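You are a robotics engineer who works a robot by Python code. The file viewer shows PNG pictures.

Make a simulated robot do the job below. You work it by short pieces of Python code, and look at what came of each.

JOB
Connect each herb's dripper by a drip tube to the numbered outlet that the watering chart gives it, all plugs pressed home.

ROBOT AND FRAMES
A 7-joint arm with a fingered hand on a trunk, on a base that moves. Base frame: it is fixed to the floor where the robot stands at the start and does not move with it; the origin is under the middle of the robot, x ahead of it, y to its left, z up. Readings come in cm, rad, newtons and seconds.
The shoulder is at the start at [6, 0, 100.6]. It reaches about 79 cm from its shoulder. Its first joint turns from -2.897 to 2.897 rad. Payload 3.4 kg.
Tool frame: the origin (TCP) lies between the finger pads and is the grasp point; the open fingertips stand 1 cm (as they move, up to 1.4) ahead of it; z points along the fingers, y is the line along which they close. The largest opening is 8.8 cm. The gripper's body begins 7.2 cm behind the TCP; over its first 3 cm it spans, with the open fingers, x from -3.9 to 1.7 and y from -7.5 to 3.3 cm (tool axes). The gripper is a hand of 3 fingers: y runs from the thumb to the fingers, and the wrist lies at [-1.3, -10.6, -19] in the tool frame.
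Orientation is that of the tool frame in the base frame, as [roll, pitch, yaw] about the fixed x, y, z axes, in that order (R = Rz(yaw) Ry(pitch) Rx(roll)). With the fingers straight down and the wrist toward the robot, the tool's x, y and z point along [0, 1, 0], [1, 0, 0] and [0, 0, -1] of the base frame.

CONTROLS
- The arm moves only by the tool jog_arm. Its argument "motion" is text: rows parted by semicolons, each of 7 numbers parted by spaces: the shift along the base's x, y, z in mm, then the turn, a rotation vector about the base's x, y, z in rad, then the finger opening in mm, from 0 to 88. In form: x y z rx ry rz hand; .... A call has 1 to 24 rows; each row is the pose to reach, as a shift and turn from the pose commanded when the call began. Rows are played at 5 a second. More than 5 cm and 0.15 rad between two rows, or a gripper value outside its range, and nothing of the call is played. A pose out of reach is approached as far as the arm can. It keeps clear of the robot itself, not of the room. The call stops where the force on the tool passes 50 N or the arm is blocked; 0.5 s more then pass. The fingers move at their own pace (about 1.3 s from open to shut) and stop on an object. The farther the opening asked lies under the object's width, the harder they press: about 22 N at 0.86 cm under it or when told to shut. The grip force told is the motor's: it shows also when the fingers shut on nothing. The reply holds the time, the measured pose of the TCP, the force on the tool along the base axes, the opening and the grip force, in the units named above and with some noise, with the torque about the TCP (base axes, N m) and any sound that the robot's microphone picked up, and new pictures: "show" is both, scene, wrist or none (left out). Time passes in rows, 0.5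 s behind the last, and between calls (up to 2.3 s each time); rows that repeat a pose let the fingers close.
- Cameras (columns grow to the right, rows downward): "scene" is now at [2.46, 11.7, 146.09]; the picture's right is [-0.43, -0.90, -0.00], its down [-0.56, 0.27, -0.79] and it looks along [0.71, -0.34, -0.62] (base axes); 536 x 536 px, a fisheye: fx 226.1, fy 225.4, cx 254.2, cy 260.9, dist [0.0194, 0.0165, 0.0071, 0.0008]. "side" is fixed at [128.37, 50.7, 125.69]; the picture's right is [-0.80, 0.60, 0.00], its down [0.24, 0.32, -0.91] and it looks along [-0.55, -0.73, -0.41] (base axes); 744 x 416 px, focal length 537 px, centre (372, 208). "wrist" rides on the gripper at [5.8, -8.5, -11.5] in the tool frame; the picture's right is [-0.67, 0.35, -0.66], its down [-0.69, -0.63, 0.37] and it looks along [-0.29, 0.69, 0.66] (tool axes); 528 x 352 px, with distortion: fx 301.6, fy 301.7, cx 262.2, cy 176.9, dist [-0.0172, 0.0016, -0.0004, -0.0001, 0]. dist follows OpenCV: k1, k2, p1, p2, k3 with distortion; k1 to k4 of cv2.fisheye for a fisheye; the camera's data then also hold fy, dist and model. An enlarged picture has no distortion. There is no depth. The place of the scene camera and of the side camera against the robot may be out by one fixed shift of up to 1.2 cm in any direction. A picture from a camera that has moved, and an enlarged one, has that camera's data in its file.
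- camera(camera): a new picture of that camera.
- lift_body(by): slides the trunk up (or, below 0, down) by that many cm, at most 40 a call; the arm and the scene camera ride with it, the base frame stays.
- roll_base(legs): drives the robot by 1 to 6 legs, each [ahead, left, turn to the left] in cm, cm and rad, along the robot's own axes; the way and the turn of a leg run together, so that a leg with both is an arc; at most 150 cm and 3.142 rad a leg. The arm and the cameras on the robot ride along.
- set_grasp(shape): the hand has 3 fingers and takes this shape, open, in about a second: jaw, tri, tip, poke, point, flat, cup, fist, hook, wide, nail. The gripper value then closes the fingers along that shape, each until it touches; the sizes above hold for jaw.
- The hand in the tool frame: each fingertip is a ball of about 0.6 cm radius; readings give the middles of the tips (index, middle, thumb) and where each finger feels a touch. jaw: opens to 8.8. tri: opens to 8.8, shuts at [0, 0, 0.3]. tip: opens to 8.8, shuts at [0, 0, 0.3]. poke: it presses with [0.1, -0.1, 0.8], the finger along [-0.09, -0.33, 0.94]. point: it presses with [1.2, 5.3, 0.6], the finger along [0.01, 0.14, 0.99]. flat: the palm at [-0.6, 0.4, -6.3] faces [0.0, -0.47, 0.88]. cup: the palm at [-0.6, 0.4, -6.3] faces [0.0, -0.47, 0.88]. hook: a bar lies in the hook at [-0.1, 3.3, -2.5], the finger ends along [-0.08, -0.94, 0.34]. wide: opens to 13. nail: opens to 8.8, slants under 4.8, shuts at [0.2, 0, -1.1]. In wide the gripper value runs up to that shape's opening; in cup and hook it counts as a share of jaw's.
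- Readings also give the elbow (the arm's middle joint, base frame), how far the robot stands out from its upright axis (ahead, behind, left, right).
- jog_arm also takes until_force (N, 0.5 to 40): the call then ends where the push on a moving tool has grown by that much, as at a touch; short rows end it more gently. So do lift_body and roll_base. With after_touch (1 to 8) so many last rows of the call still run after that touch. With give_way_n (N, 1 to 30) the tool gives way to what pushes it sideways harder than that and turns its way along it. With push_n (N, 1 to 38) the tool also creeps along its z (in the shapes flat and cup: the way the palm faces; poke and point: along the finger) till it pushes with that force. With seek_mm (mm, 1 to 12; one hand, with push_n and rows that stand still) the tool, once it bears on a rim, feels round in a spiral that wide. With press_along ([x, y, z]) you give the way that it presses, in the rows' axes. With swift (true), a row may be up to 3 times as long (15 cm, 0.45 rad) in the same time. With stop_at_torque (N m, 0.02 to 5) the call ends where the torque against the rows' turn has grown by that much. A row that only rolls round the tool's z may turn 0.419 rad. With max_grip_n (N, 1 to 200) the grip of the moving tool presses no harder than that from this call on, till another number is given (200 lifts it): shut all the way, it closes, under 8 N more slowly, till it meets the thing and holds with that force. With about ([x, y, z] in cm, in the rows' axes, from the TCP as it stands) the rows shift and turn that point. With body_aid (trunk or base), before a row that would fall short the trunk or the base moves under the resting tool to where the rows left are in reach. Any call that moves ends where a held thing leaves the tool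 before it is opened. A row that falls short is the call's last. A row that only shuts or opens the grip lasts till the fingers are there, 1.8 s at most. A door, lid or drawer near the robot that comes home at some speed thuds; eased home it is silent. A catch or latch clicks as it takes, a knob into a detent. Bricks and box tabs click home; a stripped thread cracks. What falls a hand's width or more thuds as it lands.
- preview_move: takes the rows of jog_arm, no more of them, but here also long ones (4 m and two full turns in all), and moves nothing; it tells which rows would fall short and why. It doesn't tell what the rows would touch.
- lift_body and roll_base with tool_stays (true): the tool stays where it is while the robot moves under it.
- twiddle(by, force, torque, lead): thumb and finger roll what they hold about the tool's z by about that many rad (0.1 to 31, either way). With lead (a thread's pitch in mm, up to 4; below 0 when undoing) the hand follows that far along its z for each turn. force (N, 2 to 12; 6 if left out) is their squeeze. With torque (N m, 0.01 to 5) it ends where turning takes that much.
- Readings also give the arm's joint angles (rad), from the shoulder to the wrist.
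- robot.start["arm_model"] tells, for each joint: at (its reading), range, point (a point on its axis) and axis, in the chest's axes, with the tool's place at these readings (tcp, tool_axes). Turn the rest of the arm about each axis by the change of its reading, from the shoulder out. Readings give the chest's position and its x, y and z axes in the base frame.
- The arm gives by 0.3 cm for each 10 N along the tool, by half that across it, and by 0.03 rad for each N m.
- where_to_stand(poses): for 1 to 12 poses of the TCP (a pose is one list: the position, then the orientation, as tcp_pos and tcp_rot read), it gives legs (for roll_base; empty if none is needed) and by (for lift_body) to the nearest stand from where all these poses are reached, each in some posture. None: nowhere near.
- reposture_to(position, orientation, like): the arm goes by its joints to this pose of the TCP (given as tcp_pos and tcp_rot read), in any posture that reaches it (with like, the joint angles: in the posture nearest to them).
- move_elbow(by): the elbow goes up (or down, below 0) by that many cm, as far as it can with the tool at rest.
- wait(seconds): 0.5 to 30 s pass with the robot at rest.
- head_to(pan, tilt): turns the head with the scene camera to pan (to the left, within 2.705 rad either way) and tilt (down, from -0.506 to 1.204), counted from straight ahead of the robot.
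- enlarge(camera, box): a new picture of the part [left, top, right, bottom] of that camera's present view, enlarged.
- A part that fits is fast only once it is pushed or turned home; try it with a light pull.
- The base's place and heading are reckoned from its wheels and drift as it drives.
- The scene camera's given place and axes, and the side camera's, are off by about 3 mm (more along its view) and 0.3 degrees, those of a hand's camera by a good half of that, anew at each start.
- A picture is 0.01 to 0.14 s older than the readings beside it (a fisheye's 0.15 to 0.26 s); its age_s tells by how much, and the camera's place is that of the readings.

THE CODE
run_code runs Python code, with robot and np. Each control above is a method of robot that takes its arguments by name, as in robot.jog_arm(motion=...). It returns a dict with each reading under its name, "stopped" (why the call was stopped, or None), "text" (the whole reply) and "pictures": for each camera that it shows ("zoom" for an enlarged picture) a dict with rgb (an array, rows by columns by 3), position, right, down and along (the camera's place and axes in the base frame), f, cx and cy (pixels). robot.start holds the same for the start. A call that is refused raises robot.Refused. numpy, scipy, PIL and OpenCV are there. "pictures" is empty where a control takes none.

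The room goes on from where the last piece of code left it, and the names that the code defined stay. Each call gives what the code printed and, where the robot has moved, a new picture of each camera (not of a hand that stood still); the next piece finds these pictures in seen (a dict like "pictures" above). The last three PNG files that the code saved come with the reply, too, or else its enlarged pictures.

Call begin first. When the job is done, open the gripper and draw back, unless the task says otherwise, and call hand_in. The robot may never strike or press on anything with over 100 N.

Request:
begin()

```text
The code runs in /workdir/runs/start0.
time_s: 0.0
tcp_pos: [9.41, -35.45, 102.83]
tcp_rot: [3.14, -0.001, 1.57]
wrist_force: [-0.2, -1.0, -0.5]
moment: [-0.01, 0.02, 0.03]
width: 8.76
grip_force: 0.0
shape: jaw
fingertips: [[0.5, 4.84, 0.23], [-0.92, 5.01, 0.36], [-0.05, -4.99, 0.12]]
joint angles: [-0.195, -0.517, -1.621, 1.7, 0.127, 1.33, -1.48]
elbow: [-6.1, -5.83, 123.18]
trunk travel left (down, up): [-47.9, 11.1]
robot x, y, heading: [0.13, -0.08, -0.002]
stands out: [24.5, 24.5, 24.0, 40.5]
chest position: [-0.08, -0.02, 100.57]
chest axes: [[1.0, 0.0, 0.0012], [0.0, 1.0, 0.0], [-0.0012, 0.0, 1.0]]
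head pan, tilt: [-0.443, 0.668]
at 0 s; pictures: scene, wrist, side
```

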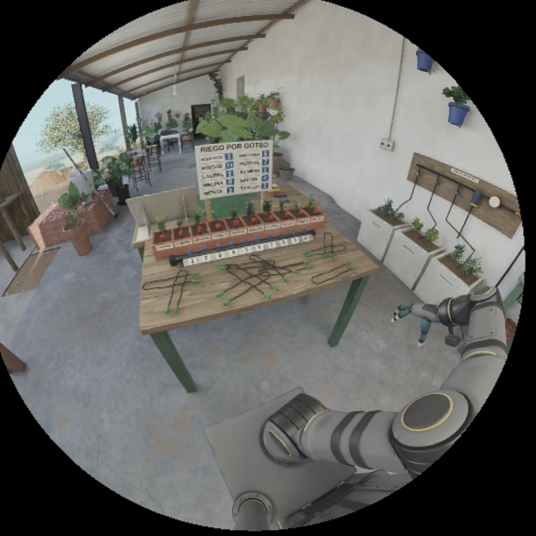

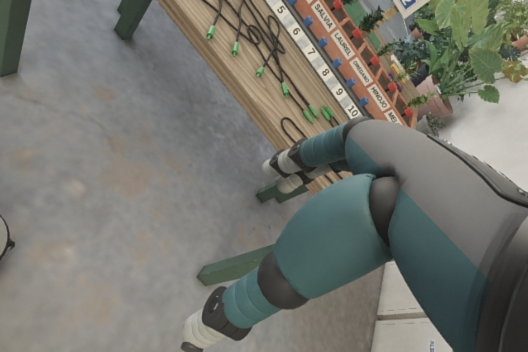

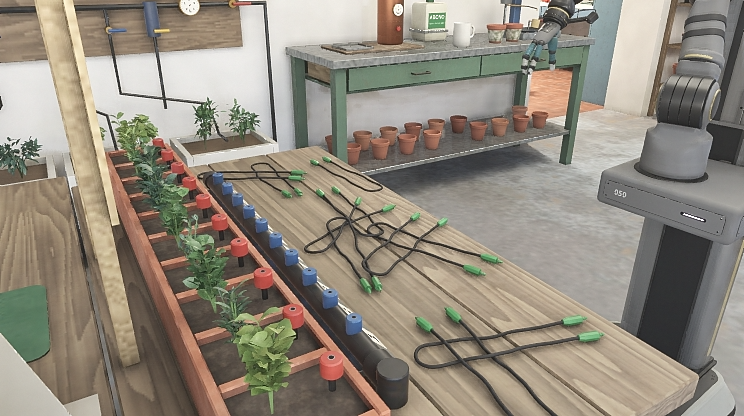

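```python
import numpy as np, cv2, json
from PIL import Image
print(robot.start.keys())
print(robot.start['arm_model'])
for k,v in robot.start['pictures'].items():
    print(k,{a:b for a,b in v.items() if a!='rgb'})
r=robot.enlarge(camera='scene',box=[190,130,280,210]); Image.fromarray(r['pictures']['zoom']['rgb']).save('a.png')
print({a:b for a,b in r['pictures']['zoom'].items() if a!='rgb'}, r['pictures']['zoom']['rgb'].shape)
r=robot.enlarge(camera='scene',box=[140,190,340,275]); Image.fromarray(r['pictures']['zoom']['rgb']).save('b.png')
r=robot.enlarge(camera='scene',box=[130,220,380,340]); Image.fromarray(r['pictures']['zoom']['rgb']).save('c.png')
```

```text
dict_keys(['stopped', 'text', 'time_s', 'tcp_pos', 'tcp_rot', 'wrist_force', 'moment', 'width', 'grip_force', 'shape', 'fingertips', 'joint angles', 'elbow', 'trunk travel left (down, up)', 'robot x, y, heading', 'stands out', 'chest position', 'chest axes', 'head pan, tilt', 'pictures', 'arm_model'])
{'at': [-0.19635, -0.51732, -1.62159, 1.70047, 0.12793, 1.32977, -1.48074], 'range': [[-2.86234, 2.86234], [-1.46608, 2.05949], [-2.56563, 2.56563], [0.03491, 2.56563], [-2.86234, 2.86234], [-2.00713, 2.00713], [-3.00197, 3.00197]], 'point': [[6.1, 0.0, -15.32], [6.12, 0.0, 0.03], [2.34, -0.75, 6.82], [-5.96, -5.89, 22.59], [-5.42, -16.28, 24.16], [-0.93, -36.71, 21.26], [3.28, -36.71, 15.66]], 'axis': [[-0.0012, 0.0, -1.0], [-0.1951, 0.9808, 0.0002], [-0.484, -0.0964, 0.8698], [0.8619, 0.1196, 0.4928], [0.2129, -0.9673, -0.1376], [0.7961, 0.09, 0.5985], [0.601, -0.0008, -0.7993]], 'slides': [False, False, False, False, False, False, False], 'tcp': [9.64, -35.46, 2.26], 'tool_axes': [[0.0004, 1.0, -0.0007], [1.0, -0.0004, -0.0011], [-0.0011, -0.0007, -1.0]]}
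scene {'position': array([  2.46,  11.7 , 146.09]), 'right': array([-4.286e-01, -9.035e-01, -5.000e-04]), 'down': array([-0.5591,  0.2657, -0.7854]), 'along': array([ 0.7097, -0.3363, -0.619 ]), 'f': 226.1, 'cx': 254.2, 'cy': 260.9, 'fy': 225.4, 'dist': array([0.0194, 0.0165, 0.0071, 0.0008]), 'model': 'fisheye', 'age_s': 0.175}
wrist {'position': array([  0.86, -29.67, 114.16]), 'right': array([ 0.3473, -0.6688,  0.6574]), 'down': array([-0.629 , -0.6861, -0.3657]), 'along': array([ 0.6955, -0.2865, -0.6589]), 'f': 301.6, 'cx': 262.2, 'cy': 176.9, 'fy': 301.7, 'dist': array([-0.0172,  0.0016, -0.0004, -0.0001,  0.    ]), 'model': 'radial', 'age_s': 0.023}
side {'position': array([128.37,  50.7 , 125.69]), 'right': array([-0.7979,  0.6027,  0.    ]), 'down': array([ 0.2445,  0.3236, -0.9141]), 'along': array([-0.5509, -0.7294, -0.4056]), 'f': 536.9, 'cx': 372.0, 'cy': 208.0, 'age_s': 0.035}
{'position': array([  2.46,  11.7 , 146.09]), 'right': array([-4.286e-01, -9.035e-01, -5.000e-04]), 'down': array([-0.5591,  0.2657, -0.7854]), 'along': array([ 0.7097, -0.3363, -0.619 ]), 'f': 1178.3, 'cx': 384.6, 'cy': 797.1, 'age_s': 0.175} (536, 536, 3)
at 0 s; pictures: a.png, b.png, c.png
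```

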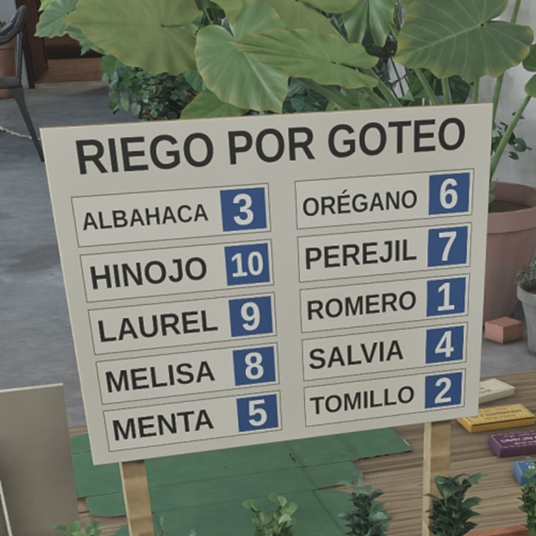

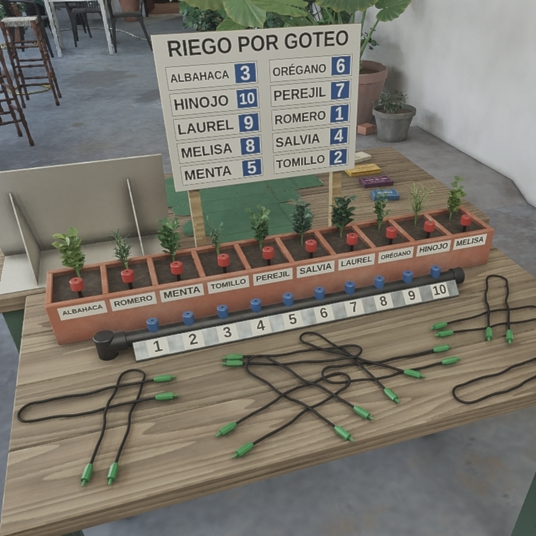

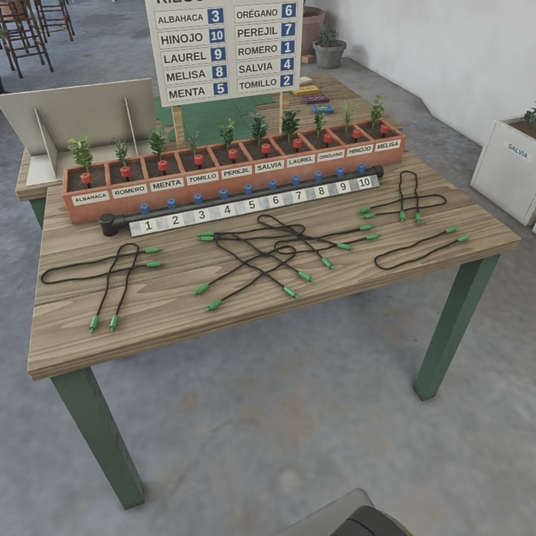

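```python
def Z(cam,box,name=None):
    r=robot.enlarge(camera=cam,box=[int(b) for b in box]); p=r['pictures']['zoom']
    if name: Image.fromarray(p['rgb']).save(name)
    return p
zs1=Z('side',[280,170,520,310],'a.png')
zs2=Z('side',[270,270,430,416],'b.png')
zs3=Z('side',[400,290,620,416],'c.png')
print(zs1['rgb'].shape)
```

```text
(416, 744, 3)
at 0 s; pictures: a.png, b.png, c.png
```

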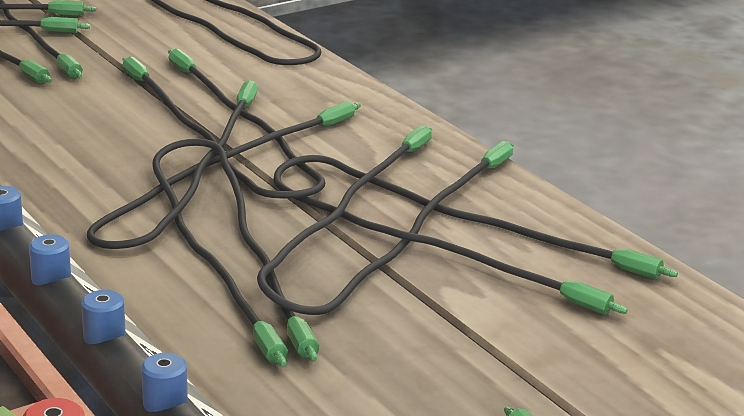

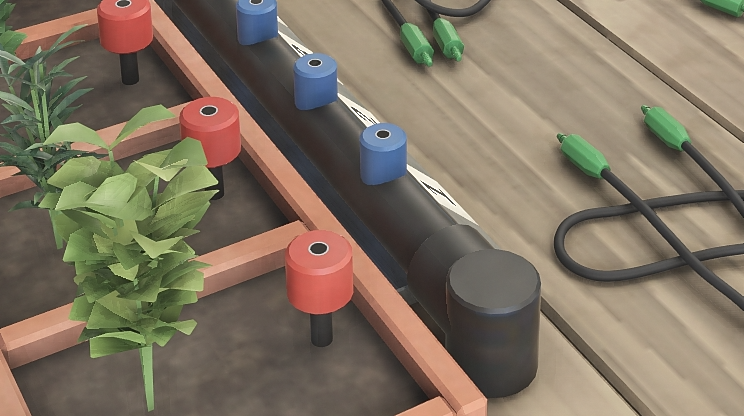

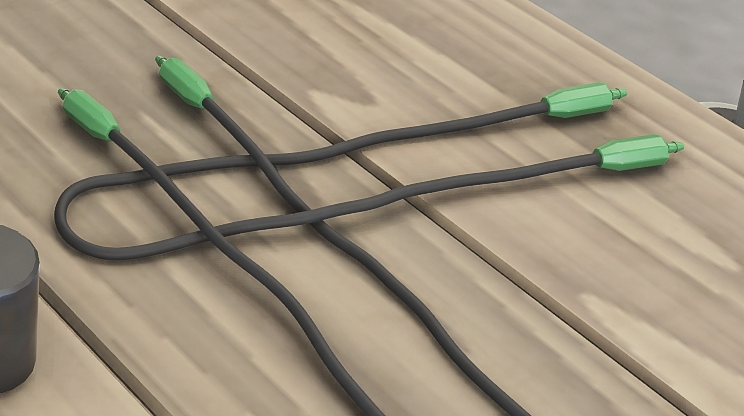

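```python
import time
from scipy.spatial.transform import Rotation as Rot
def ray(p,u,v):
    fy=p.get('fy',p['f'])
    x=(u-p['cx'])/p['f']; y=(v-p['cy'])/fy
    m=p.get('model')
    if m=='fisheye':
        td=np.hypot(x,y); k=p['dist']; t=td
        for _ in range(20): t=td/(1+k[0]*t**2+k[1]*t**4+k[2]*t**6+k[3]*t**8)
        s=np.sin(t)/max(td,1e-9); d=np.array([x*s,y*s,np.cos(t)])
    elif m=='radial':
        q=cv2.undistortPoints(np.array([[[x,y]]],float),np.eye(3),np.array(p['dist']))[0,0]; d=np.array([q[0],q[1],1])
    else: d=np.array([x,y,1])
    w=d[0]*np.array(p['right'])+d[1]*np.array(p['down'])+d[2]*np.array(p['along'])
    return np.array(p['position'],float), w/np.linalg.norm(w)
def proj(p,P):
    q=np.array(P,float)-p['position']; c=np.array([q@p['right'],q@p['down'],q@p['along']])
    fy=p.get('fy',p['f']); m=p.get('model')
    if m=='fisheye':
        r=np.hypot(c[0],c[1]); t=np.arctan2(r,c[2]); k=p['dist']; td=t*(1+k[0]*t**2+k[1]*t**4+k[2]*t**6+k[3]*t**8)
        x,y=c[0]/r*td,c[1]/r*td
    else:
        x,y=c[0]/c[2],c[1]/c[2]
        if m=='radial':
            k=p['dist']; r2=x*x+y*y; s=1+k[0]*r2+k[1]*r2*r2
            x,y=x*s+2*k[2]*x*y+k[3]*(r2+2*x*x), y*s+k[2]*(r2+2*y*y)+2*k[3]*x*y
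    return np.array([p['cx']+p['f']*x,p['cy']+fy*y])
def onz(p,u,v,z):
    o,d=ray(p,u,v); return o+d*(z-o[2])/d[2]
def tri(rays):
    A=np.zeros((3,3));b=np.zeros(3)
    for o,d in rays:
        M=np.eye(3)-np.outer(d,d);A+=M;b+=M@o
    P=np.linalg.solve(A,b)
    return P,[float(np.linalg.norm(np.cross(P-o,d))) for o,d in rays]
np.set_printoptions(precision=2,suppress=True,linewidth=160)
S0=robot.start['pictures']
zc1=Z('scene',[145,205,235,285],'a.png')
zc2=Z('scene',[240,190,330,270],'b.png')
zs4=Z('side',[130,120,330,260],'c.png')
```

```text
at 0 s; pictures: a.png, b.png, c.png
```

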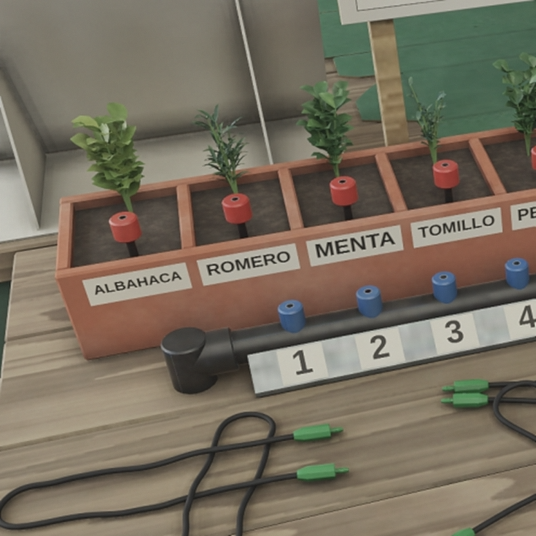

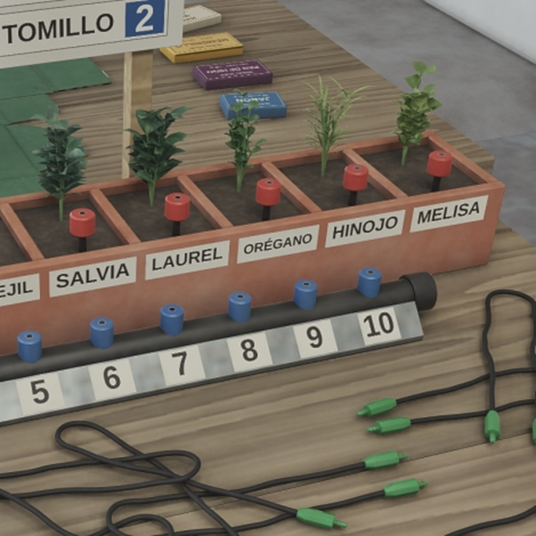

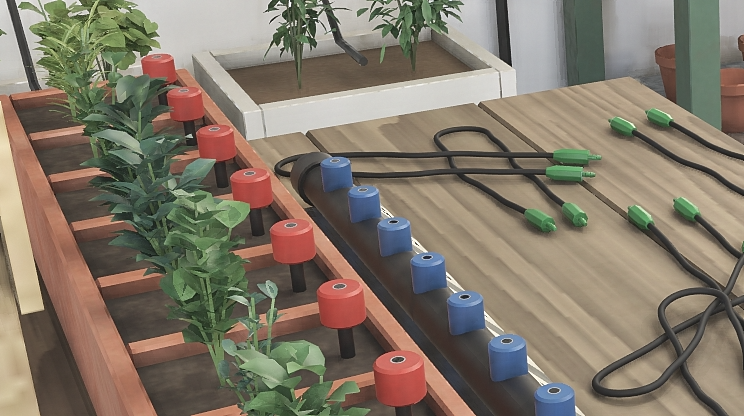

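```python
pairs={
'D1':((zc1,123.5,217),(zs2,318,248)),
'D2':((zc1,235.5,199.5),(zs2,209,110.5)),
'D3':((zc1,342.5,182),(zs2,124,3)),
'O1':((zc1,290.5,305),(zs2,382.5,134)),
'O2':((zc1,368,291),(zs2,315,62.5)),
'O3':((zc1,443,277),(zs2,256,1)),
'O10':((zc2,370,273),(zs4,335,161)),
'O9':((zc2,306,284.5),(zs4,363,189.5)),
'O5':((zc2,29,337),(zs4,507,341)),
'D10':((zc2,440,154.5),(zs4,157,57.5)),
'D9':((zc2,357,169),(zs4,184,91)),
'D6':((zc2,82,213),(zs4,292,225)),
'pA':((zc1,343,430),(zs3,61,92)),
'pB':((zc1,348,469),(zs3,159,60)),
'pC':((zc1,443,389),(zs1,282,364)),
'pD':((zc2,407,457),(zs4,633,208)),
}
for k,(a,b) in pairs.items():
    print(k,*tri([ray(*a),ray(*b)]))
print(tri([ray(S0['scene'],140,330),ray(S0['side'],698,375)]))
```

```text
D1 [105.53  13.7   90.01] [0.07455326266934992, 0.07455326266934216]
D2 [104.44   4.04  90.  ] [0.11997238961594668, 0.11997238961593895]
D3 [103.37  -5.62  90.03] [0.14024144768592212, 0.14024144768592733]
O1 [94.78  2.3  83.78] [0.06978984123409368, 0.06978984123408427]
O2 [94.   -4.59 83.78] [0.1106493838117119, 0.11064938381171914]
O3 [ 93.26 -11.48  83.79] [0.13331769887213102, 0.13331769887212755]
O10 [ 87.91 -59.96  83.78] [0.1866967672048939, 0.18669676720488962]
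O9 [ 88.66 -53.04  83.83] [0.1715837312482494, 0.17158373124824117]
O5 [ 91.69 -25.35  83.75] [0.1650374351016686, 0.16503743510164517]
D10 [ 95.99 -73.31  90.12] [0.165785833050175, 0.16578583305018837]
D9 [ 96.99 -63.78  90.05] [0.1837127326045881, 0.1837127326045804]
D6 [100.16 -34.66  90.1 ] [0.13672224839675876, 0.13672224839676675]
pA [82.9   1.46 78.06] [0.08733730403783173, 0.08733730403783031]
pB [77.73  2.39 78.2 ] [0.030217353094592406, 0.030217353094583906]
pC [84.39 -7.99 78.19] [0.12312754492446557, 0.1231275449244424]
pD [ 67.9  -50.44  78.28] [0.06706555575775446, 0.06706555575775472]
(array([61.21, 32.33, 77.4 ]), [0.029101440023980837, 0.029101440024002435])
at 0 s; pictures: none, as the robot has not moved
```

```python
r=robot.head_to(pan=-1.5,tilt=0.9); Image.fromarray(r['pictures']['scene']['rgb']).save('a.png')
r=robot.head_to(pan=1.3,tilt=0.9); Image.fromarray(r['pictures']['scene']['rgb']).save('b.png')
r=robot.head_to(pan=-0.3,tilt=0.8)
print(r['text'])
```

```text
time_s: 6.6
tcp_pos: [9.42, -35.4, 102.8]
tcp_rot: [3.14, -0.001, 1.57]
wrist_force: [0.0, 0.1, 0.2]
moment: [0.02, 0.01, 0.01]
width: 8.76
grip_force: 0.1
shape: jaw
fingertips: [[0.5, 4.84, 0.23], [-0.92, 5.01, 0.36], [-0.05, -4.99, 0.12]]
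joint angles: [-0.192, -0.517, -1.62, 1.703, 0.129, 1.328, -1.482]
elbow: [-6.1, -5.83, 123.18]
trunk travel left (down, up): [-47.9, 11.1]
robot x, y, heading: [0.13, -0.08, -0.002]
stands out: [24.5, 24.5, 23.9, 40.5]
chest position: [-0.08, -0.02, 100.56]
chest axes: [[1.0, 0.0, 0.0012], [0.0, 1.0, 0.0], [-0.0012, 0.0, 1.0]]
head pan, tilt: [-0.298, 0.799]
at 7 s; pictures: scene, wrist, side, a.png, b.png
```

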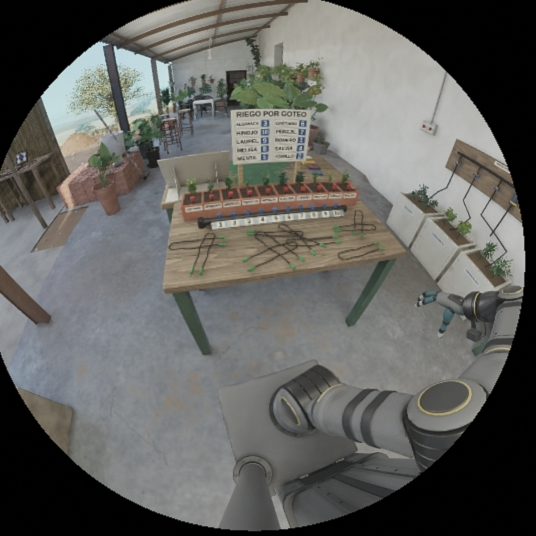

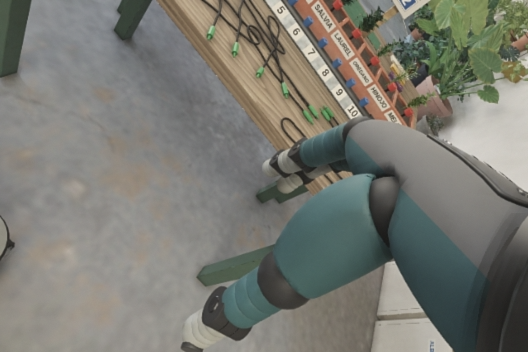

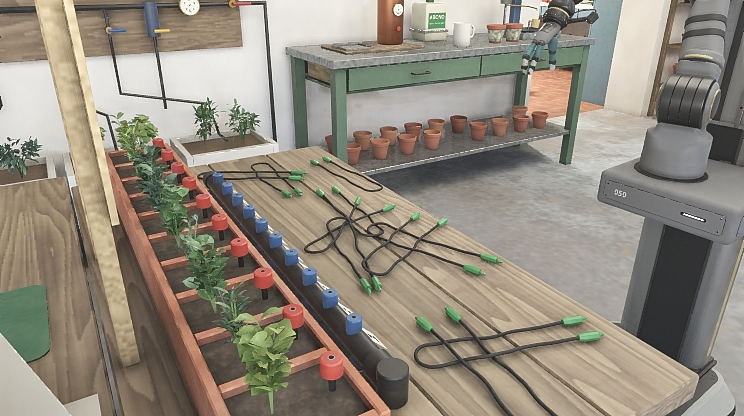

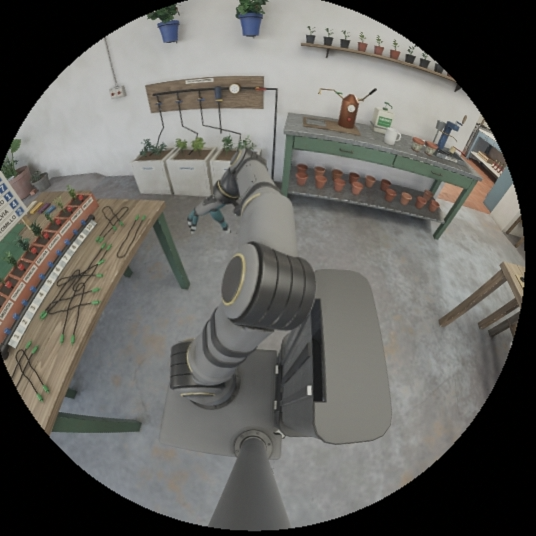

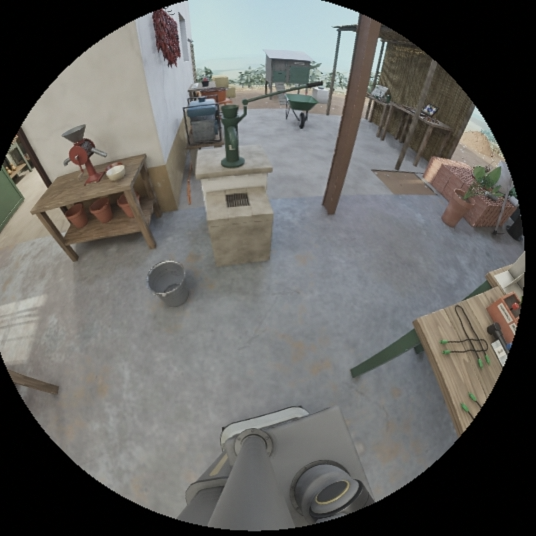

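```python
TH=-0.110
Nn=np.array([np.cos(TH),np.sin(TH),0]); Ll=np.array([-np.sin(TH),np.cos(TH),0]); Up=np.array([0,0,1.])
C0=np.array([91.33,-28.83,0])
def W(n,s,z): return C0+n*Nn+s*Ll+z*Up
def T(P): q=np.array(P)-C0; return np.array([q@Nn,q@Ll,q[2]])
last=r
def drive(n,s,head=0.0,**kw):
    global last
    x,y,h=last['robot x, y, heading']
    tgt=W(n,s,0); dh=(TH+head)-h
    legs=[]
    if abs(dh)>0.015: legs.append([0,0,float(dh)]); h=h+dh
    d=tgt[:2]-np.array([x,y]); c,sn=np.cos(h),np.sin(h)
    legs.append([float(c*d[0]+sn*d[1]),float(-sn*d[0]+c*d[1]),0])
    last=robot.roll_base(legs=legs,**kw)
    print('drive',last['stopped'],last['robot x, y, heading'],T(last['robot x, y, heading'])[:2])
    return last
last=robot.lift_body(by=5)
drive(-70,0)
last=robot.head_to(pan=-0.15,tilt=0.9)
print(last['text'])
def projN(p,P):
    q=P-np.array(p['position']); x=q@p['right']; y=q@p['down']; z=q@p['along']
    x=x/z;y=y/z
    if p.get('model')=='radial':
        k=p['dist']; r2=x*x+y*y; s=1+k[0]*r2+k[1]*r2*r2
        x,y=x*s+2*k[2]*x*y+k[3]*(r2+2*x*x), y*s+k[2]*(r2+2*y*y)+2*k[3]*x*y
    return p['cx']+p['f']*x, p['cy']+p.get('fy',p['f'])*y, z
def boxfor(full,pts,pad=3):
    uv=np.array([proj(full,P) for P in pts]); H,Wd=full['rgb'].shape[:2]
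    lo=uv.min(0)-pad; hi=uv.max(0)+pad
    return [max(0,int(lo[0])),max(0,int(lo[1])),min(Wd,int(hi[0])+1),min(H,int(hi[1])+1)]
def ortho(cam,n0,n1,s0,s1,z=78.0,ppc=10,tile=28,name='a.png',grid=True):
    full=robot.camera(camera=cam)['pictures'][cam]
    Hh=int((n1-n0)*ppc); Ww=int((s1-s0)*ppc)
    out=np.zeros((Hh,Ww,3),np.uint8)
    nn=n1-(np.arange(Hh)+.5)/ppc; ss=s1-(np.arange(Ww)+.5)/ppc
    ni=int(np.ceil((n1-n0)/tile)); si=int(np.ceil((s1-s0)/tile))
    for i in range(ni):
        for j in range(si):
            a,b=Hh*i//ni,Hh*(i+1)//ni; c,d=Ww*j//si,Ww*(j+1)//si
            S,N=np.meshgrid(ss[c:d],nn[a:b]); P=C0+N[...,None]*Nn+S[...,None]*Ll+z*Up
            box=boxfor(full,[P[0,0],P[0,-1],P[-1,0],P[-1,-1],P[0,P.shape[1]//2],P[-1,P.shape[1]//2],P[P.shape[0]//2,0],P[P.shape[0]//2,-1]])
            if box[2]-box[0]<8 or box[3]-box[1]<8: continue
            p=Z(cam,box); u,v,_=projN(p,P)
            out[a:b,c:d]=cv2.remap(p['rgb'],u.astype(np.float32),v.astype(np.float32),cv2.INTER_LINEAR)
    img=out.copy()
    if grid:
        for s in range(int(np.ceil(s0/10))*10,int(s1)+1,10):
            x=int((s1-s)*ppc); cv2.line(img,(x,0),(x,8),(255,255,0),1); cv2.putText(img,str(s),(x-10,20),0,0.4,(255,255,0),1)
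        for n in range(int(np.ceil(n0/10))*10,int(n1)+1,10):
            y=int((n1-n)*ppc); cv2.line(img,(0,y),(8,y),(255,255,0),1); cv2.putText(img,str(n),(10,y+4),0,0.4,(255,255,0),1)
    if name: Image.fromarray(img).save(name)
    return out
t0=time.time()
o=ortho('scene',-40,10,-64,64,ppc=11)
print(time.time()-t0)
```

```text
drive None [21.51, -21.16, -0.097] [-70.24  -0.04]
time_s: 11.9
tcp_pos: [27.21, -57.4, 107.75]
tcp_rot: [3.14, -0.001, 1.469]
wrist_force: [-0.4, -0.8, 0.1]
moment: [0.0, -0.02, 0.0]
width: 8.76
grip_force: 0.1
shape: jaw
fingertips: [[0.5, 4.84, 0.23], [-0.92, 5.01, 0.36], [-0.05, -4.99, 0.12]]
joint angles: [-0.194, -0.515, -1.621, 1.702, 0.133, 1.33, -1.484]
elbow: [14.86, -26.29, 127.83]
trunk travel left (down, up): [-52.8, 6.2]
robot x, y, heading: [21.49, -21.14, -0.097]
stands out: [26.9, 27.8, 27.6, 40.5]
chest position: [21.32, -21.2, 105.5]
chest axes: [[0.9948, -0.1016, 0.0012], [0.1016, 0.9948, 0.0], [-0.0012, 0.0001, 1.0]]
head pan, tilt: [-0.15, 0.899]
15.415907621383667
at 12 s; pictures: scene, wrist, side, a.png
```

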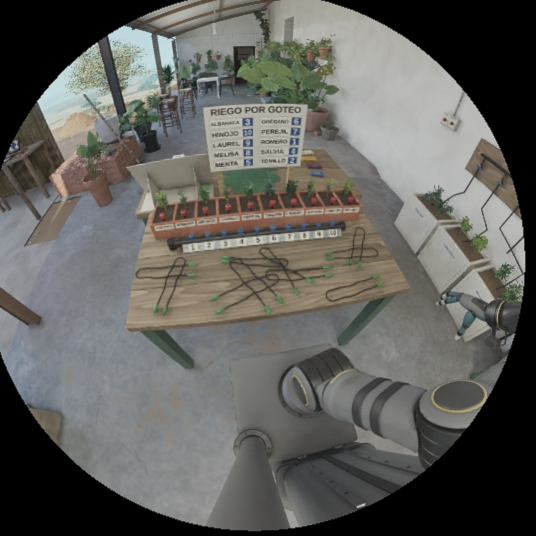

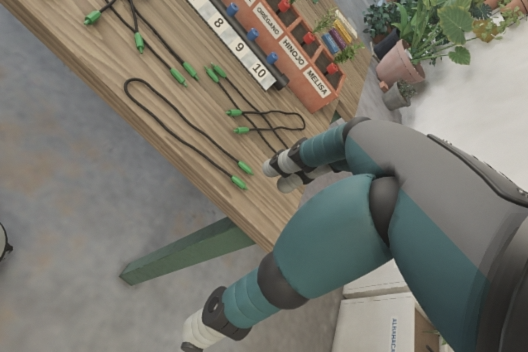

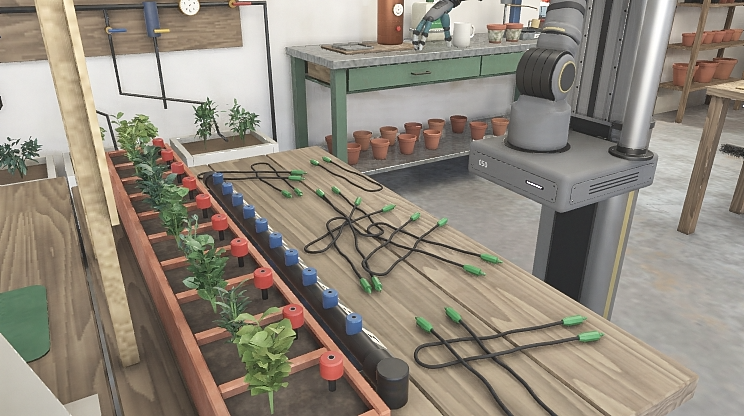

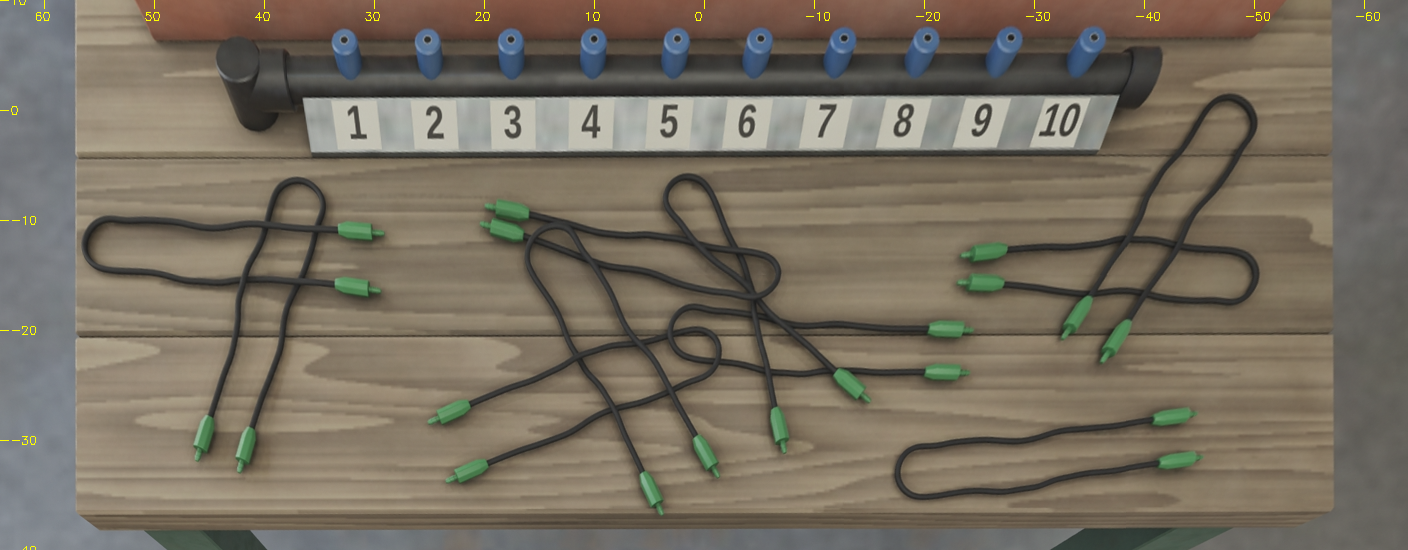

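```python
from scipy.optimize import least_squares
AM=robot.start['arm_model']
_at=np.array(AM['at']);_pt=np.array(AM['point']);_ax=np.array(AM['axis']);_ax/=np.linalg.norm(_ax,axis=1)[:,None];_rg=np.array(AM['range'])
_R0=np.array(AM['tool_axes']).T
def rodr(a,t):
    K=np.array([[0,-a[2],a[1]],[a[2],0,-a[0]],[-a[1],a[0],0]]); return np.eye(3)+np.sin(t)*K+(1-np.cos(t))*K@K
def fk(q):
    R=np.eye(3);t=np.zeros(3);pts=[];axs=[]
    for i in range(7):
        pts.append(R@_pt[i]+t);axs.append(R@_ax[i])
        Ri=rodr(_ax[i],q[i]-_at[i]); t=t+R@(_pt[i]-Ri@_pt[i]); R=R@Ri
    return R@np.array(AM['tcp'])+t,R@_R0,np.array(pts),np.array(axs)
def chest(r=None):
    r=r or last
    return np.array(r['chest position']),np.array(r['chest axes']).T
def pose(r=None):
    r=r or last
    return np.array(r['tcp_pos'],float),Rot.from_euler('xyz',r['tcp_rot']).as_matrix()
cp,cR=chest(); p,R,pts,_=fk(last['joint angles']); print(cp+cR@p,pose()[0],Rot.from_matrix(cR@R@pose()[1].T).as_rotvec(), cp+pts@cR.T)
def ik(P,R,q0,ch=None,iters=60,mid=0.02):
    cp,cR=ch or chest(); P=cR.T@(P-cp); R=cR.T@R; q=np.array(q0,float)
    for it in range(iters):
        p,Rq,pts,axs=fk(q)
        e=np.r_[(P-p)/20,Rot.from_matrix(R@Rq.T).as_rotvec()]
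        J=np.r_[np.cross(axs,p-pts).T/20,axs.T]
        Jp=J.T@np.linalg.inv(J@J.T+1e-3*np.eye(6))
        c=(q-_rg.mean(1))/((_rg[:,1]-_rg[:,0])/2)
        dq=Jp@e+(np.eye(7)-Jp@J)@(-mid*6*c**5*(it<iters-8))
        m=np.abs(dq).max(); dq*=min(1,0.3/max(m,1e-9))
        q=np.clip(q+dq,_rg[:,0]+.01,_rg[:,1]-.01)
    p,Rq,pts,axs=fk(q)
    err=np.linalg.norm(P-p)+20*np.linalg.norm(Rot.from_matrix(R@Rq.T).as_rotvec())
    marg=np.min(np.minimum(q-_rg[:,0],_rg[:,1]-q))
    return q,err,marg,cp+pts@cR.T
def hdir(a): # table-frame heading in degrees (0 = toward planter, +90 = left)
    a=np.radians(a); return np.cos(a)*Nn+np.sin(a)*Ll
def Rpick(a,beta=0,sig=-1): # plug tip points along hdir(a)
    d=hdir(a); b=np.radians(beta); z=np.sin(b)*d-np.cos(b)*Up; x=sig*(np.cos(b)*d+np.sin(b)*Up)
    return np.c_[x,np.cross(z,x),z]
def Rins(a,beta=0,sig=-1): # fingers point along hdir(a), plug down
    h=hdir(a); b=np.radians(beta); z=np.cos(b)*h-np.sin(b)*Up; x=-sig*(np.cos(b)*Up+np.sin(b)*h)
    return np.c_[x,np.cross(z,x),z]
GW=88
def rows_to(P0,R0,wps,w0,step=4.0,rstep=0.13):
    rows=[];Pp,Rp,wp=P0,R0,w0
    for (P,R,w) in wps:
        R=Rp if R is None else R; w=wp if w is None else w; P=Pp if P is None else np.array(P,float)
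        rv=Rot.from_matrix(R@Rp.T).as_rotvec()
        k=max(1,int(np.ceil(max(np.linalg.norm(P-Pp)/step,np.linalg.norm(rv)/rstep))))
        for i in range(1,k+1):
            rows.append((Pp+(P-Pp)*i/k,Rot.from_rotvec(rv*i/k).as_matrix()@Rp,w))
        Pp,Rp,wp=P,R,w
    return rows
def fmt(rows,P0,R0):
    return '; '.join(' '.join('%.4f'%v for v in np.r_[(P-P0)*10,Rot.from_matrix(R@R0.T).as_rotvec(),w]) for P,R,w in rows)
def brief(r=None):
    r=r or last
    print('t',r['time_s'],'stop',r['stopped'],'T',T(r['tcp_pos']),'F',r['wrist_force'],'w',r['width'],'g',r['grip_force'],'q',np.array(r['joint angles']),*[l for l in r['text'].split('\n') if 'sound' in l or 'touch' in l or 'short' in l or 'seek' in l])
def go(wps,step=4.0,rstep=0.13,hold=0,quiet=False,**kw):
    global last,GW
    P0,R0=pose()
    rows=rows_to(P0,R0,wps,GW,step,rstep); rows+= [rows[-1]]*hold
    while rows:
        ch,rows=rows[:24],rows[24:]
        last=robot.jog_arm(motion=fmt(ch,P0,R0),**kw); GW=ch[-1][2]
        if last['stopped']: break
        P0,R0=pose()
    if not quiet: brief()
    return last
def prev(wps):
    P0,R0=pose(); rows=rows_to(P0,R0,wps,GW,100,1.0)
    return robot.preview_move(motion=fmt(rows,P0,R0))['text']
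z=Z('side',[555,305,615,350],'a.png')
z2=Z('side',[410,300,470,340],'b.png')
z3=Z('side',[310,305,370,385],'c.png')
print(z['f'],z2['f'],z3['f'])
```

```text
[ 27.36 -57.42 107.8 ] [ 27.21 -57.4  107.75] [-0. -0.  0.] [[ 27.41 -21.82  90.19]
 [ 27.41 -21.82 105.54]
 [ 23.58 -22.17 112.33]
 [ 14.81 -26.42 128.11]
 [ 14.28 -36.81 129.68]
 [ 16.65 -57.59 126.76]
 [ 20.85 -58.02 121.18]]
4963.7 5584.2 2792.1
at 12 s; pictures: a.png, b.png, c.png
```

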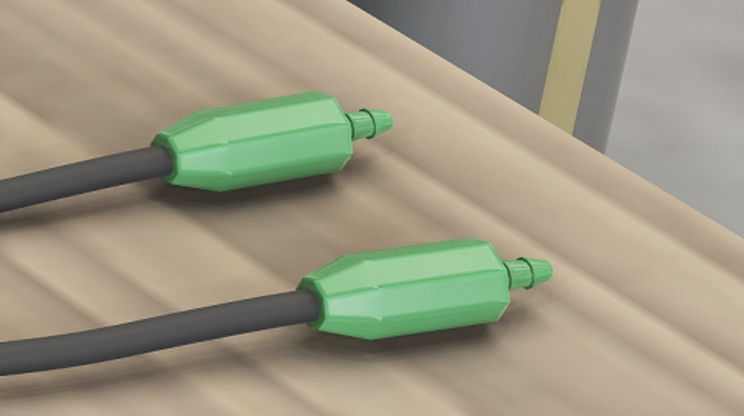

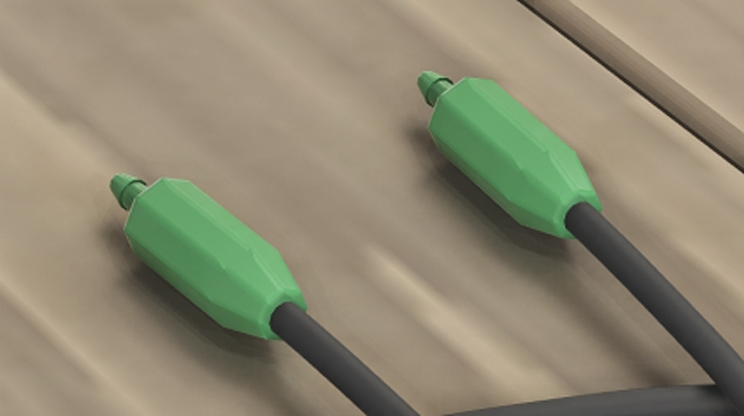

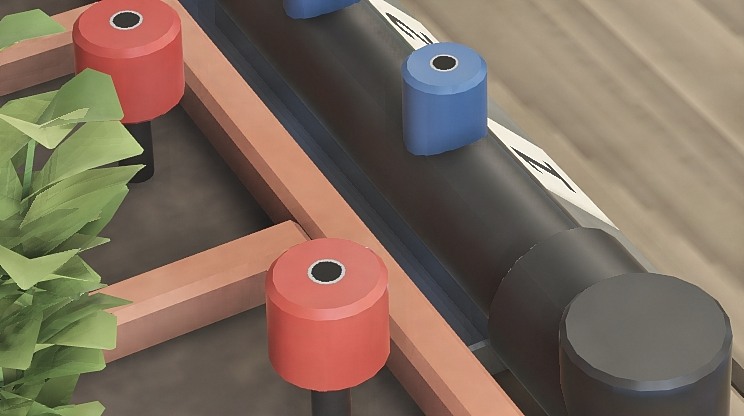

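```python
print(prev([(W(-31,-43,95),Rpick(-84),30)]))
go([(W(-31,-43,95),Rpick(-84),30)],hold=4)
print(last['text'])
def look(cam,P,half,name=None,full=None):
    full=full or robot.camera(camera=cam)['pictures'][cam]
    pts=[P+half*np.array(full['right'])*a+half*np.array(full['down'])*b*(full['rgb'].shape[0]/full['rgb'].shape[1]) for a in(-1,1) for b in(-1,1)]
    return Z(cam,boxfor(full,pts,0),name)
a=look('scene',pose()[0]+[0,0,4],12,'a.png'); b=look('side',pose()[0]+[0,0,4],18,'b.png')
```

```text
every row is in reach
fingertips at the last pose, as now bent (base frame): [[60.8, -67.7, 94.8], [60.9, -69.1, 94.7], [50.9, -68.2, 94.9]]
t 15.3 stop None T [-31.06 -43.2   94.91] F [-0.8, 0.0, -0.7] w 2.99 g 0.2 q [-1.5  -0.99 -2.16  1.17 -0.23  0.96 -1.06]
time_s: 15.3
tcp_pos: [55.72, -68.36, 94.91]
tcp_rot: [-3.139, 0.004, 1.561]
wrist_force: [-0.8, 0.0, -0.7]
mean force: [0.08, -0.55, -0.17]
moment: [-0.01, 0.02, 0.01]
width: 2.99
grip_force: 0.2
shape: jaw
fingertips: [[0.52, 2.07, 0.4], [-0.83, 2.11, 0.26], [0.02, -2.19, 0.23]]
joint angles: [-1.504, -0.99, -2.159, 1.171, -0.227, 0.965, -1.063]
elbow: [26.15, -44.72, 118.34]
joints allow a turn about the tool's z of: [0.873, -0.524]
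trunk travel left (down, up): [-52.8, 6.2]
robot x, y, heading: [21.5, -21.15, -0.097]
stands out: [44.2, 27.8, 27.6, 50.8]
chest position: [21.38, -21.25, 105.49]
chest axes: [[0.9948, -0.1016, 0.0006], [0.1016, 0.9948, 0.0004], [-0.0006, -0.0003, 1.0]]
head pan, tilt: [-0.15, 0.899]
at 15 s; pictures: scene, wrist, side, a.png, b.png
```

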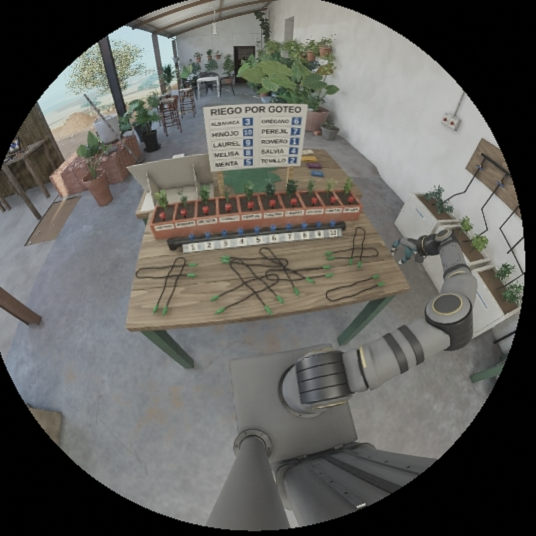

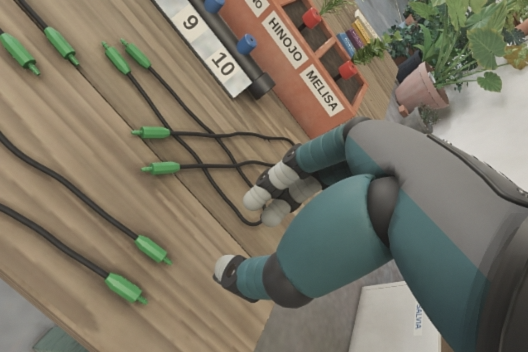

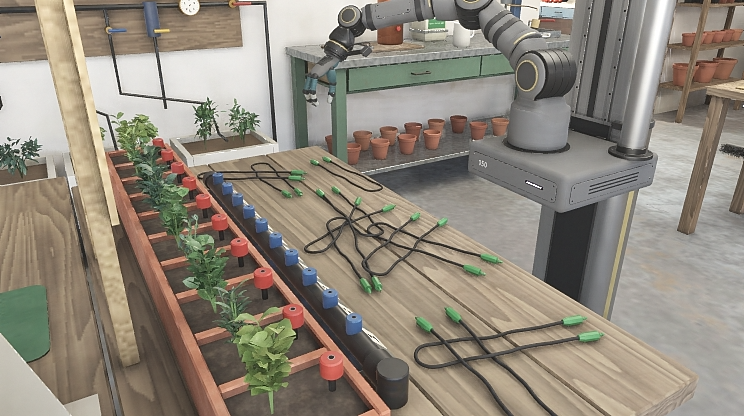

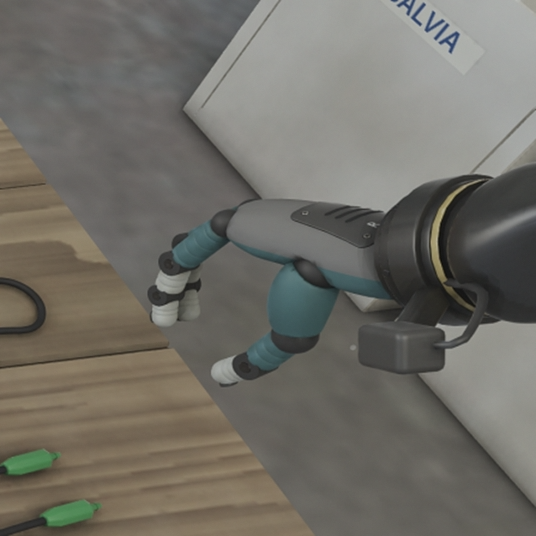

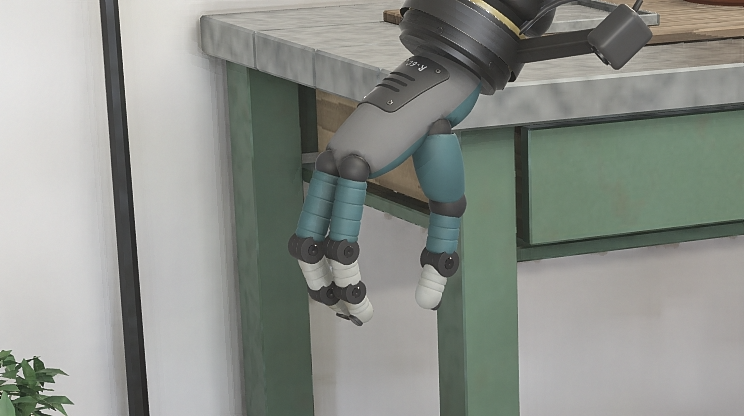

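```python
def gscore(rgb):
    f=cv2.GaussianBlur(rgb.astype(np.float32),(0,0),0.7)
    return (f[...,1]-np.maximum(f[...,0],f[...,2]))/(f[...,1]+25)
def gmask(rgb,th=0.10):
    f=rgb.astype(np.float32)
    return (gscore(rgb)>th)&(np.abs(f[...,0]-f[...,2])<0.45*f[...,1])
PM=dict(b=0.95,c=0.2,l=3.15,L=4.05,R=0.70,rf=0.55,rb=0.4,r1=0.24,r0=0.13)
_ang=np.linspace(0,2*np.pi,20,endpoint=False)
def plug_polys(p,tip,d,pm=None):
    pm=pm or PM
    e1=np.cross(d,[0.3,0.5,0.81]);e1/=np.linalg.norm(e1);e2=np.cross(d,e1)
    ring=np.cos(_ang)[:,None]*e1+np.sin(_ang)[:,None]*e2
    out=[]
    for prof in ([(pm['b'],pm['rf']),(pm['b']+pm['c'],pm['R']),(pm['l'],pm['R']),(pm['L'],pm['rb'])],[(0,pm['r0']),(0.4,pm['r1']),(pm['b']+.1,0.2)]):
        P=np.concatenate([tip-d*t+r*ring for t,r in prof]); u,v,_=projN(p,P); uv=np.c_[u,v]
        out.append(uv[cv2.convexHull(uv.astype(np.float32),returnPoints=False)[:,0]])
    return out
def sdist(poly,pts):
    e=np.roll(poly,-1,0)-poly; n=np.c_[e[:,1],-e[:,0]]; n/=np.linalg.norm(n,axis=1)[:,None]+1e-9
    if (n*(poly-poly.mean(0))).sum()<0: n=-n
    return (pts@n.T-(poly*n).sum(1)).max(1)
def blob_pts(p,tip,d,margin=0.6,th=0.10,n=200,near=False):
    m=gmask(p['rgb'],th).astype(np.uint8)
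    sc=p['f']/((tip-p['position'])@p['along'])
    k,lab,st,ce=cv2.connectedComponentsWithStats(m)
    polys=plug_polys(p,tip,d); keep=[]
    ys,xs=np.nonzero(m)
    if len(xs)==0: return np.zeros((0,2)),sc
    for i in range(1,k):
        if st[i,4]<max(4,0.02*sc*sc): continue
        yy,xx=np.nonzero(lab==i); q=np.c_[xx,yy][::max(1,len(xx)//300)].astype(float)
        dd=np.minimum(*[sdist(pl,q) for pl in polys])/sc
        if np.mean(dd<margin)>0.5: keep.append(i)
    mm=np.isin(lab,keep).astype(np.uint8)
    cs,_=cv2.findContours(mm,cv2.RETR_EXTERNAL,cv2.CHAIN_APPROX_NONE)
    if not cs: return np.zeros((0,2)),sc
    pts=np.concatenate([c[:,0] for c in cs]).astype(float)+0.5
    H,Wd=m.shape; pts=pts[(pts[:,0]>2)&(pts[:,0]<Wd-2)&(pts[:,1]>2)&(pts[:,1]<H-2)]
    return pts[::max(1,len(pts)//n)],sc
def plug_res(p,pts,sc,tip,d,pm=None,cin=0.04,cout=0.1):
    r=(np.minimum(*[sdist(pl,pts) for pl in plug_polys(p,tip,d,pm)])+0.5)/sc
    c=np.where(r<0,cin,cout)
    return np.sign(r)*c*np.sqrt(np.log1p((r/c)**2))
def overlay(p,tip,d,half=3.2,size=300,marks=()):
    c=proj(p,tip-2*d); sc=p['f']/((tip-p['position'])@p['along']); k=size/(2*half*sc)
    M=np.array([[k,0,size/2-k*c[0]+0.5*k-0.5],[0,k,size/2-k*c[1]+0.5*k-0.5]])
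    img=cv2.warpAffine(p['rgb'],M,(size,size),flags=cv2.INTER_CUBIC)
    for pl in plug_polys(p,tip,d):
        q=((pl-c)*k+size/2-0.5); cv2.polylines(img,[np.round(q*16).astype(np.int32)],True,(255,0,255),1,cv2.LINE_AA,4)
    for P in marks:
        q=(proj(p,P)-c)*k+size/2-0.5; cv2.drawMarker(img,tuple(int(round(x)) for x in q),(255,255,0),cv2.MARKER_CROSS,9,1)
    return img
def save(imgs,name='a.png',cols=4):
    h=max(i.shape[0] for i in imgs); w=max(i.shape[1] for i in imgs); cols=min(cols,len(imgs)); rows=-(-len(imgs)//cols)
    o=np.zeros((h*rows,w*cols,3),np.uint8)
    for k,i in enumerate(imgs): o[k//cols*h:k//cols*h+i.shape[0],k%cols*w:k%cols*w+i.shape[1]]=i
    Image.fromarray(o).save(name)
def dirv(a,e): return hdir(a)*np.cos(np.radians(e))+Up*np.sin(np.radians(e))
items=[(z,(552,270),(315,305)),(z,(393,120),(168,160)),(z2,(113,178),(290,320)),(z2,(421,76),(583,220))]
dat=[];x0=[]
for p,a,b in items:
    t=onz(p,*a,78.1); bb=onz(p,*b,78.1); d=(t-bb); print(np.linalg.norm(d)); d/=np.linalg.norm(d)
    pts,sc=blob_pts(p,t,d); dat.append((p,pts,sc)); x0+=[t[0],t[1],np.degrees(np.arctan2(d@Ll,d@Nn))]
keys=list(PM)
def f(x):
    pm=dict(zip(keys,x[12:]))
    return np.concatenate([plug_res(p,pts,sc,np.array([x[3*i],x[3*i+1],78.1]),hdir(x[3*i+2]),pm) for i,(p,pts,sc) in enumerate(dat)])
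s=least_squares(f,np.r_[x0,[PM[k] for k in keys]],diff_step=None)
print(dict(zip(keys,s.x[12:].round(3))),np.std(s.fun))
PM=dict(zip(keys,s.x[12:]))
save([overlay(p,np.array([s.x[3*i],s.x[3*i+1],78.1]),hdir(s.x[3*i+2])) for i,(p,pts,sc) in enumerate(dat)])
```

```text
4.058561060719881
4.13199431003022
3.9964481784548895
4.028106814669596
{'b': np.float64(1.073), 'c': np.float64(0.176), 'l': np.float64(3.244), 'L': np.float64(3.974), 'R': np.float64(0.654), 'rf': np.float64(0.575), 'rb': np.float64(0.413), 'r1': np.float64(0.229), 'r0': np.float64(0.123)} 0.025387952380465227
at 15 s; pictures: a.png
```

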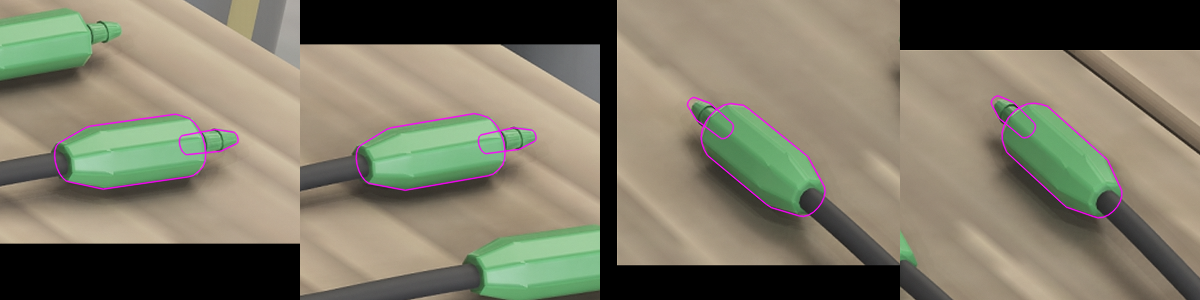

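```python
PM=dict(b=1.03,c=0.18,l=3.22,L=4.0,R=0.66,rf=0.57,rb=0.41,r1=0.23,r0=0.125)
def fit_plug(views,tip,d,zfix=None,margin=0.8,prior=None,its=2,th=0.10):
    tip=np.array(tip,float); d=d/np.linalg.norm(d)
    for it in range(its):
        dat=[(p,)+blob_pts(p,tip,d,margin,th) for p in views]; dat=[x for x in dat if len(x[1])>5]
        e1=np.cross(Up if abs(d[2])<0.8 else Nn,d); e1/=np.linalg.norm(e1); e2=np.cross(d,e1); c0=tip-2*d
        def un(x):
            dd=d+x[2]*e1+(x[4]*e2 if zfix is None else 0); 
            if zfix is not None: dd=dd*[1,1,0]
            dd=dd/np.linalg.norm(dd); c=c0+[x[0],x[1],x[3] if zfix is None else zfix-c0[2]]
            return c+2*dd,dd
        x=np.zeros(5 if zfix is None else 3)
        for cin,cout in ([(0.3,0.5),(0.08,0.2),(0.03,0.1)] if it==0 else [(0.03,0.1)]):
            def f(x):
                t,dd=un(x); r=[plug_res(p,pts,sc,t,dd,None,cin,cout)*np.sqrt(100/len(pts)) for p,pts,sc in dat]
                if prior: r.append(prior(t,dd))
                return np.concatenate(r)
            s=least_squares(f,x+1e-3,x_scale=0.1,diff_step=None,max_nfev=40); x=s.x
        tip,d=un(x); margin=0.25
    return tip,d,float(np.sqrt(np.mean(s.fun**2)))
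def az(d): return float(np.degrees(np.arctan2(d@Ll,d@Nn)))
def show_plug(tip,d): print('tip',T(tip),'az %.1f el %.1f'%(az(d),np.degrees(np.arcsin(d[2]))))
g1=(W(-31.5,-45.0,78.1),hdir(-82)); g2=(W(-27.4,-44.6,78.1),hdir(-82))
vs=[]
def wview(P,half=5):
    return look('wrist',P,half)
for Pn,a in [(None,None),(W(-29,-43,86),-82),(W(-25,-52,85),-60),(W(-36,-40,85),-110)]:
    if Pn is not None: go([(Pn,Rpick(a),30)],hold=3)
    vs.append(wview(W(-29.5,-43,78.1),7))
ims=[]
for g in (g1,g2):
    for v in vs:
        t,d,e=fit_plug([v],*g,zfix=78.1,margin=1.5); show_plug(t,d); 
    t,d,e=fit_plug(vs,t,d); print('all',e); show_plug(t,d)
    ims+=[overlay(v,t,d,size=250) for v in vs]
save(ims)
```

```text
t 16.6 stop None T [-28.98 -42.72  86.29] F [0.0, -0.1, 0.1] w 2.99 g 0.1 q [-1.59 -1.17 -2.23  1.12 -0.26  0.86 -1.15]
t 17.8 stop None T [-27.25 -46.34  85.81] F [0.4, 0.8, -0.1] w 2.99 g 0.0 q [-1.91 -1.47 -2.21  0.33 -0.3   1.29 -1.37] out of reach, approached as far as the arm can: row 2 (row 2: joint 2 at its end (1 is at the shoulder); short by 2.8 cm and 0.105 rad)
t 19.6 stop None T [-36.38 -40.04  85.29] F [0.0, -0.7, -0.1] w 2.99 g 0.0 q [-1.35 -0.81 -2.31  1.78 -0.23  0.31 -0.72]
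tip [-31.59 -45.71  78.1 ] az -82.5 el 0.0
tip [-31.48 -45.78  78.1 ] az -82.5 el 0.0
tip [-31.51 -45.49  78.1 ] az -82.3 el 0.0
tip [-31.36 -46.05  78.1 ] az -82.9 el 0.0
all 0.019461701311432093
tip [-31.87 -45.5   79.25] az -83.5 el 4.9
tip [-27.54 -45.17  78.1 ] az -82.4 el 0.0
tip [-27.4  -45.24  78.1 ] az -82.6 el 0.0
tip [-27.39 -44.94  78.1 ] az -82.4 el 0.0
tip [-27.24 -45.48  78.1 ] az -82.8 el 0.0
all 0.020494446299693603
tip [-28.01 -44.98  79.27] az -84.6 el 5.0
at 20 s; pictures: scene, wrist, side, a.png
```

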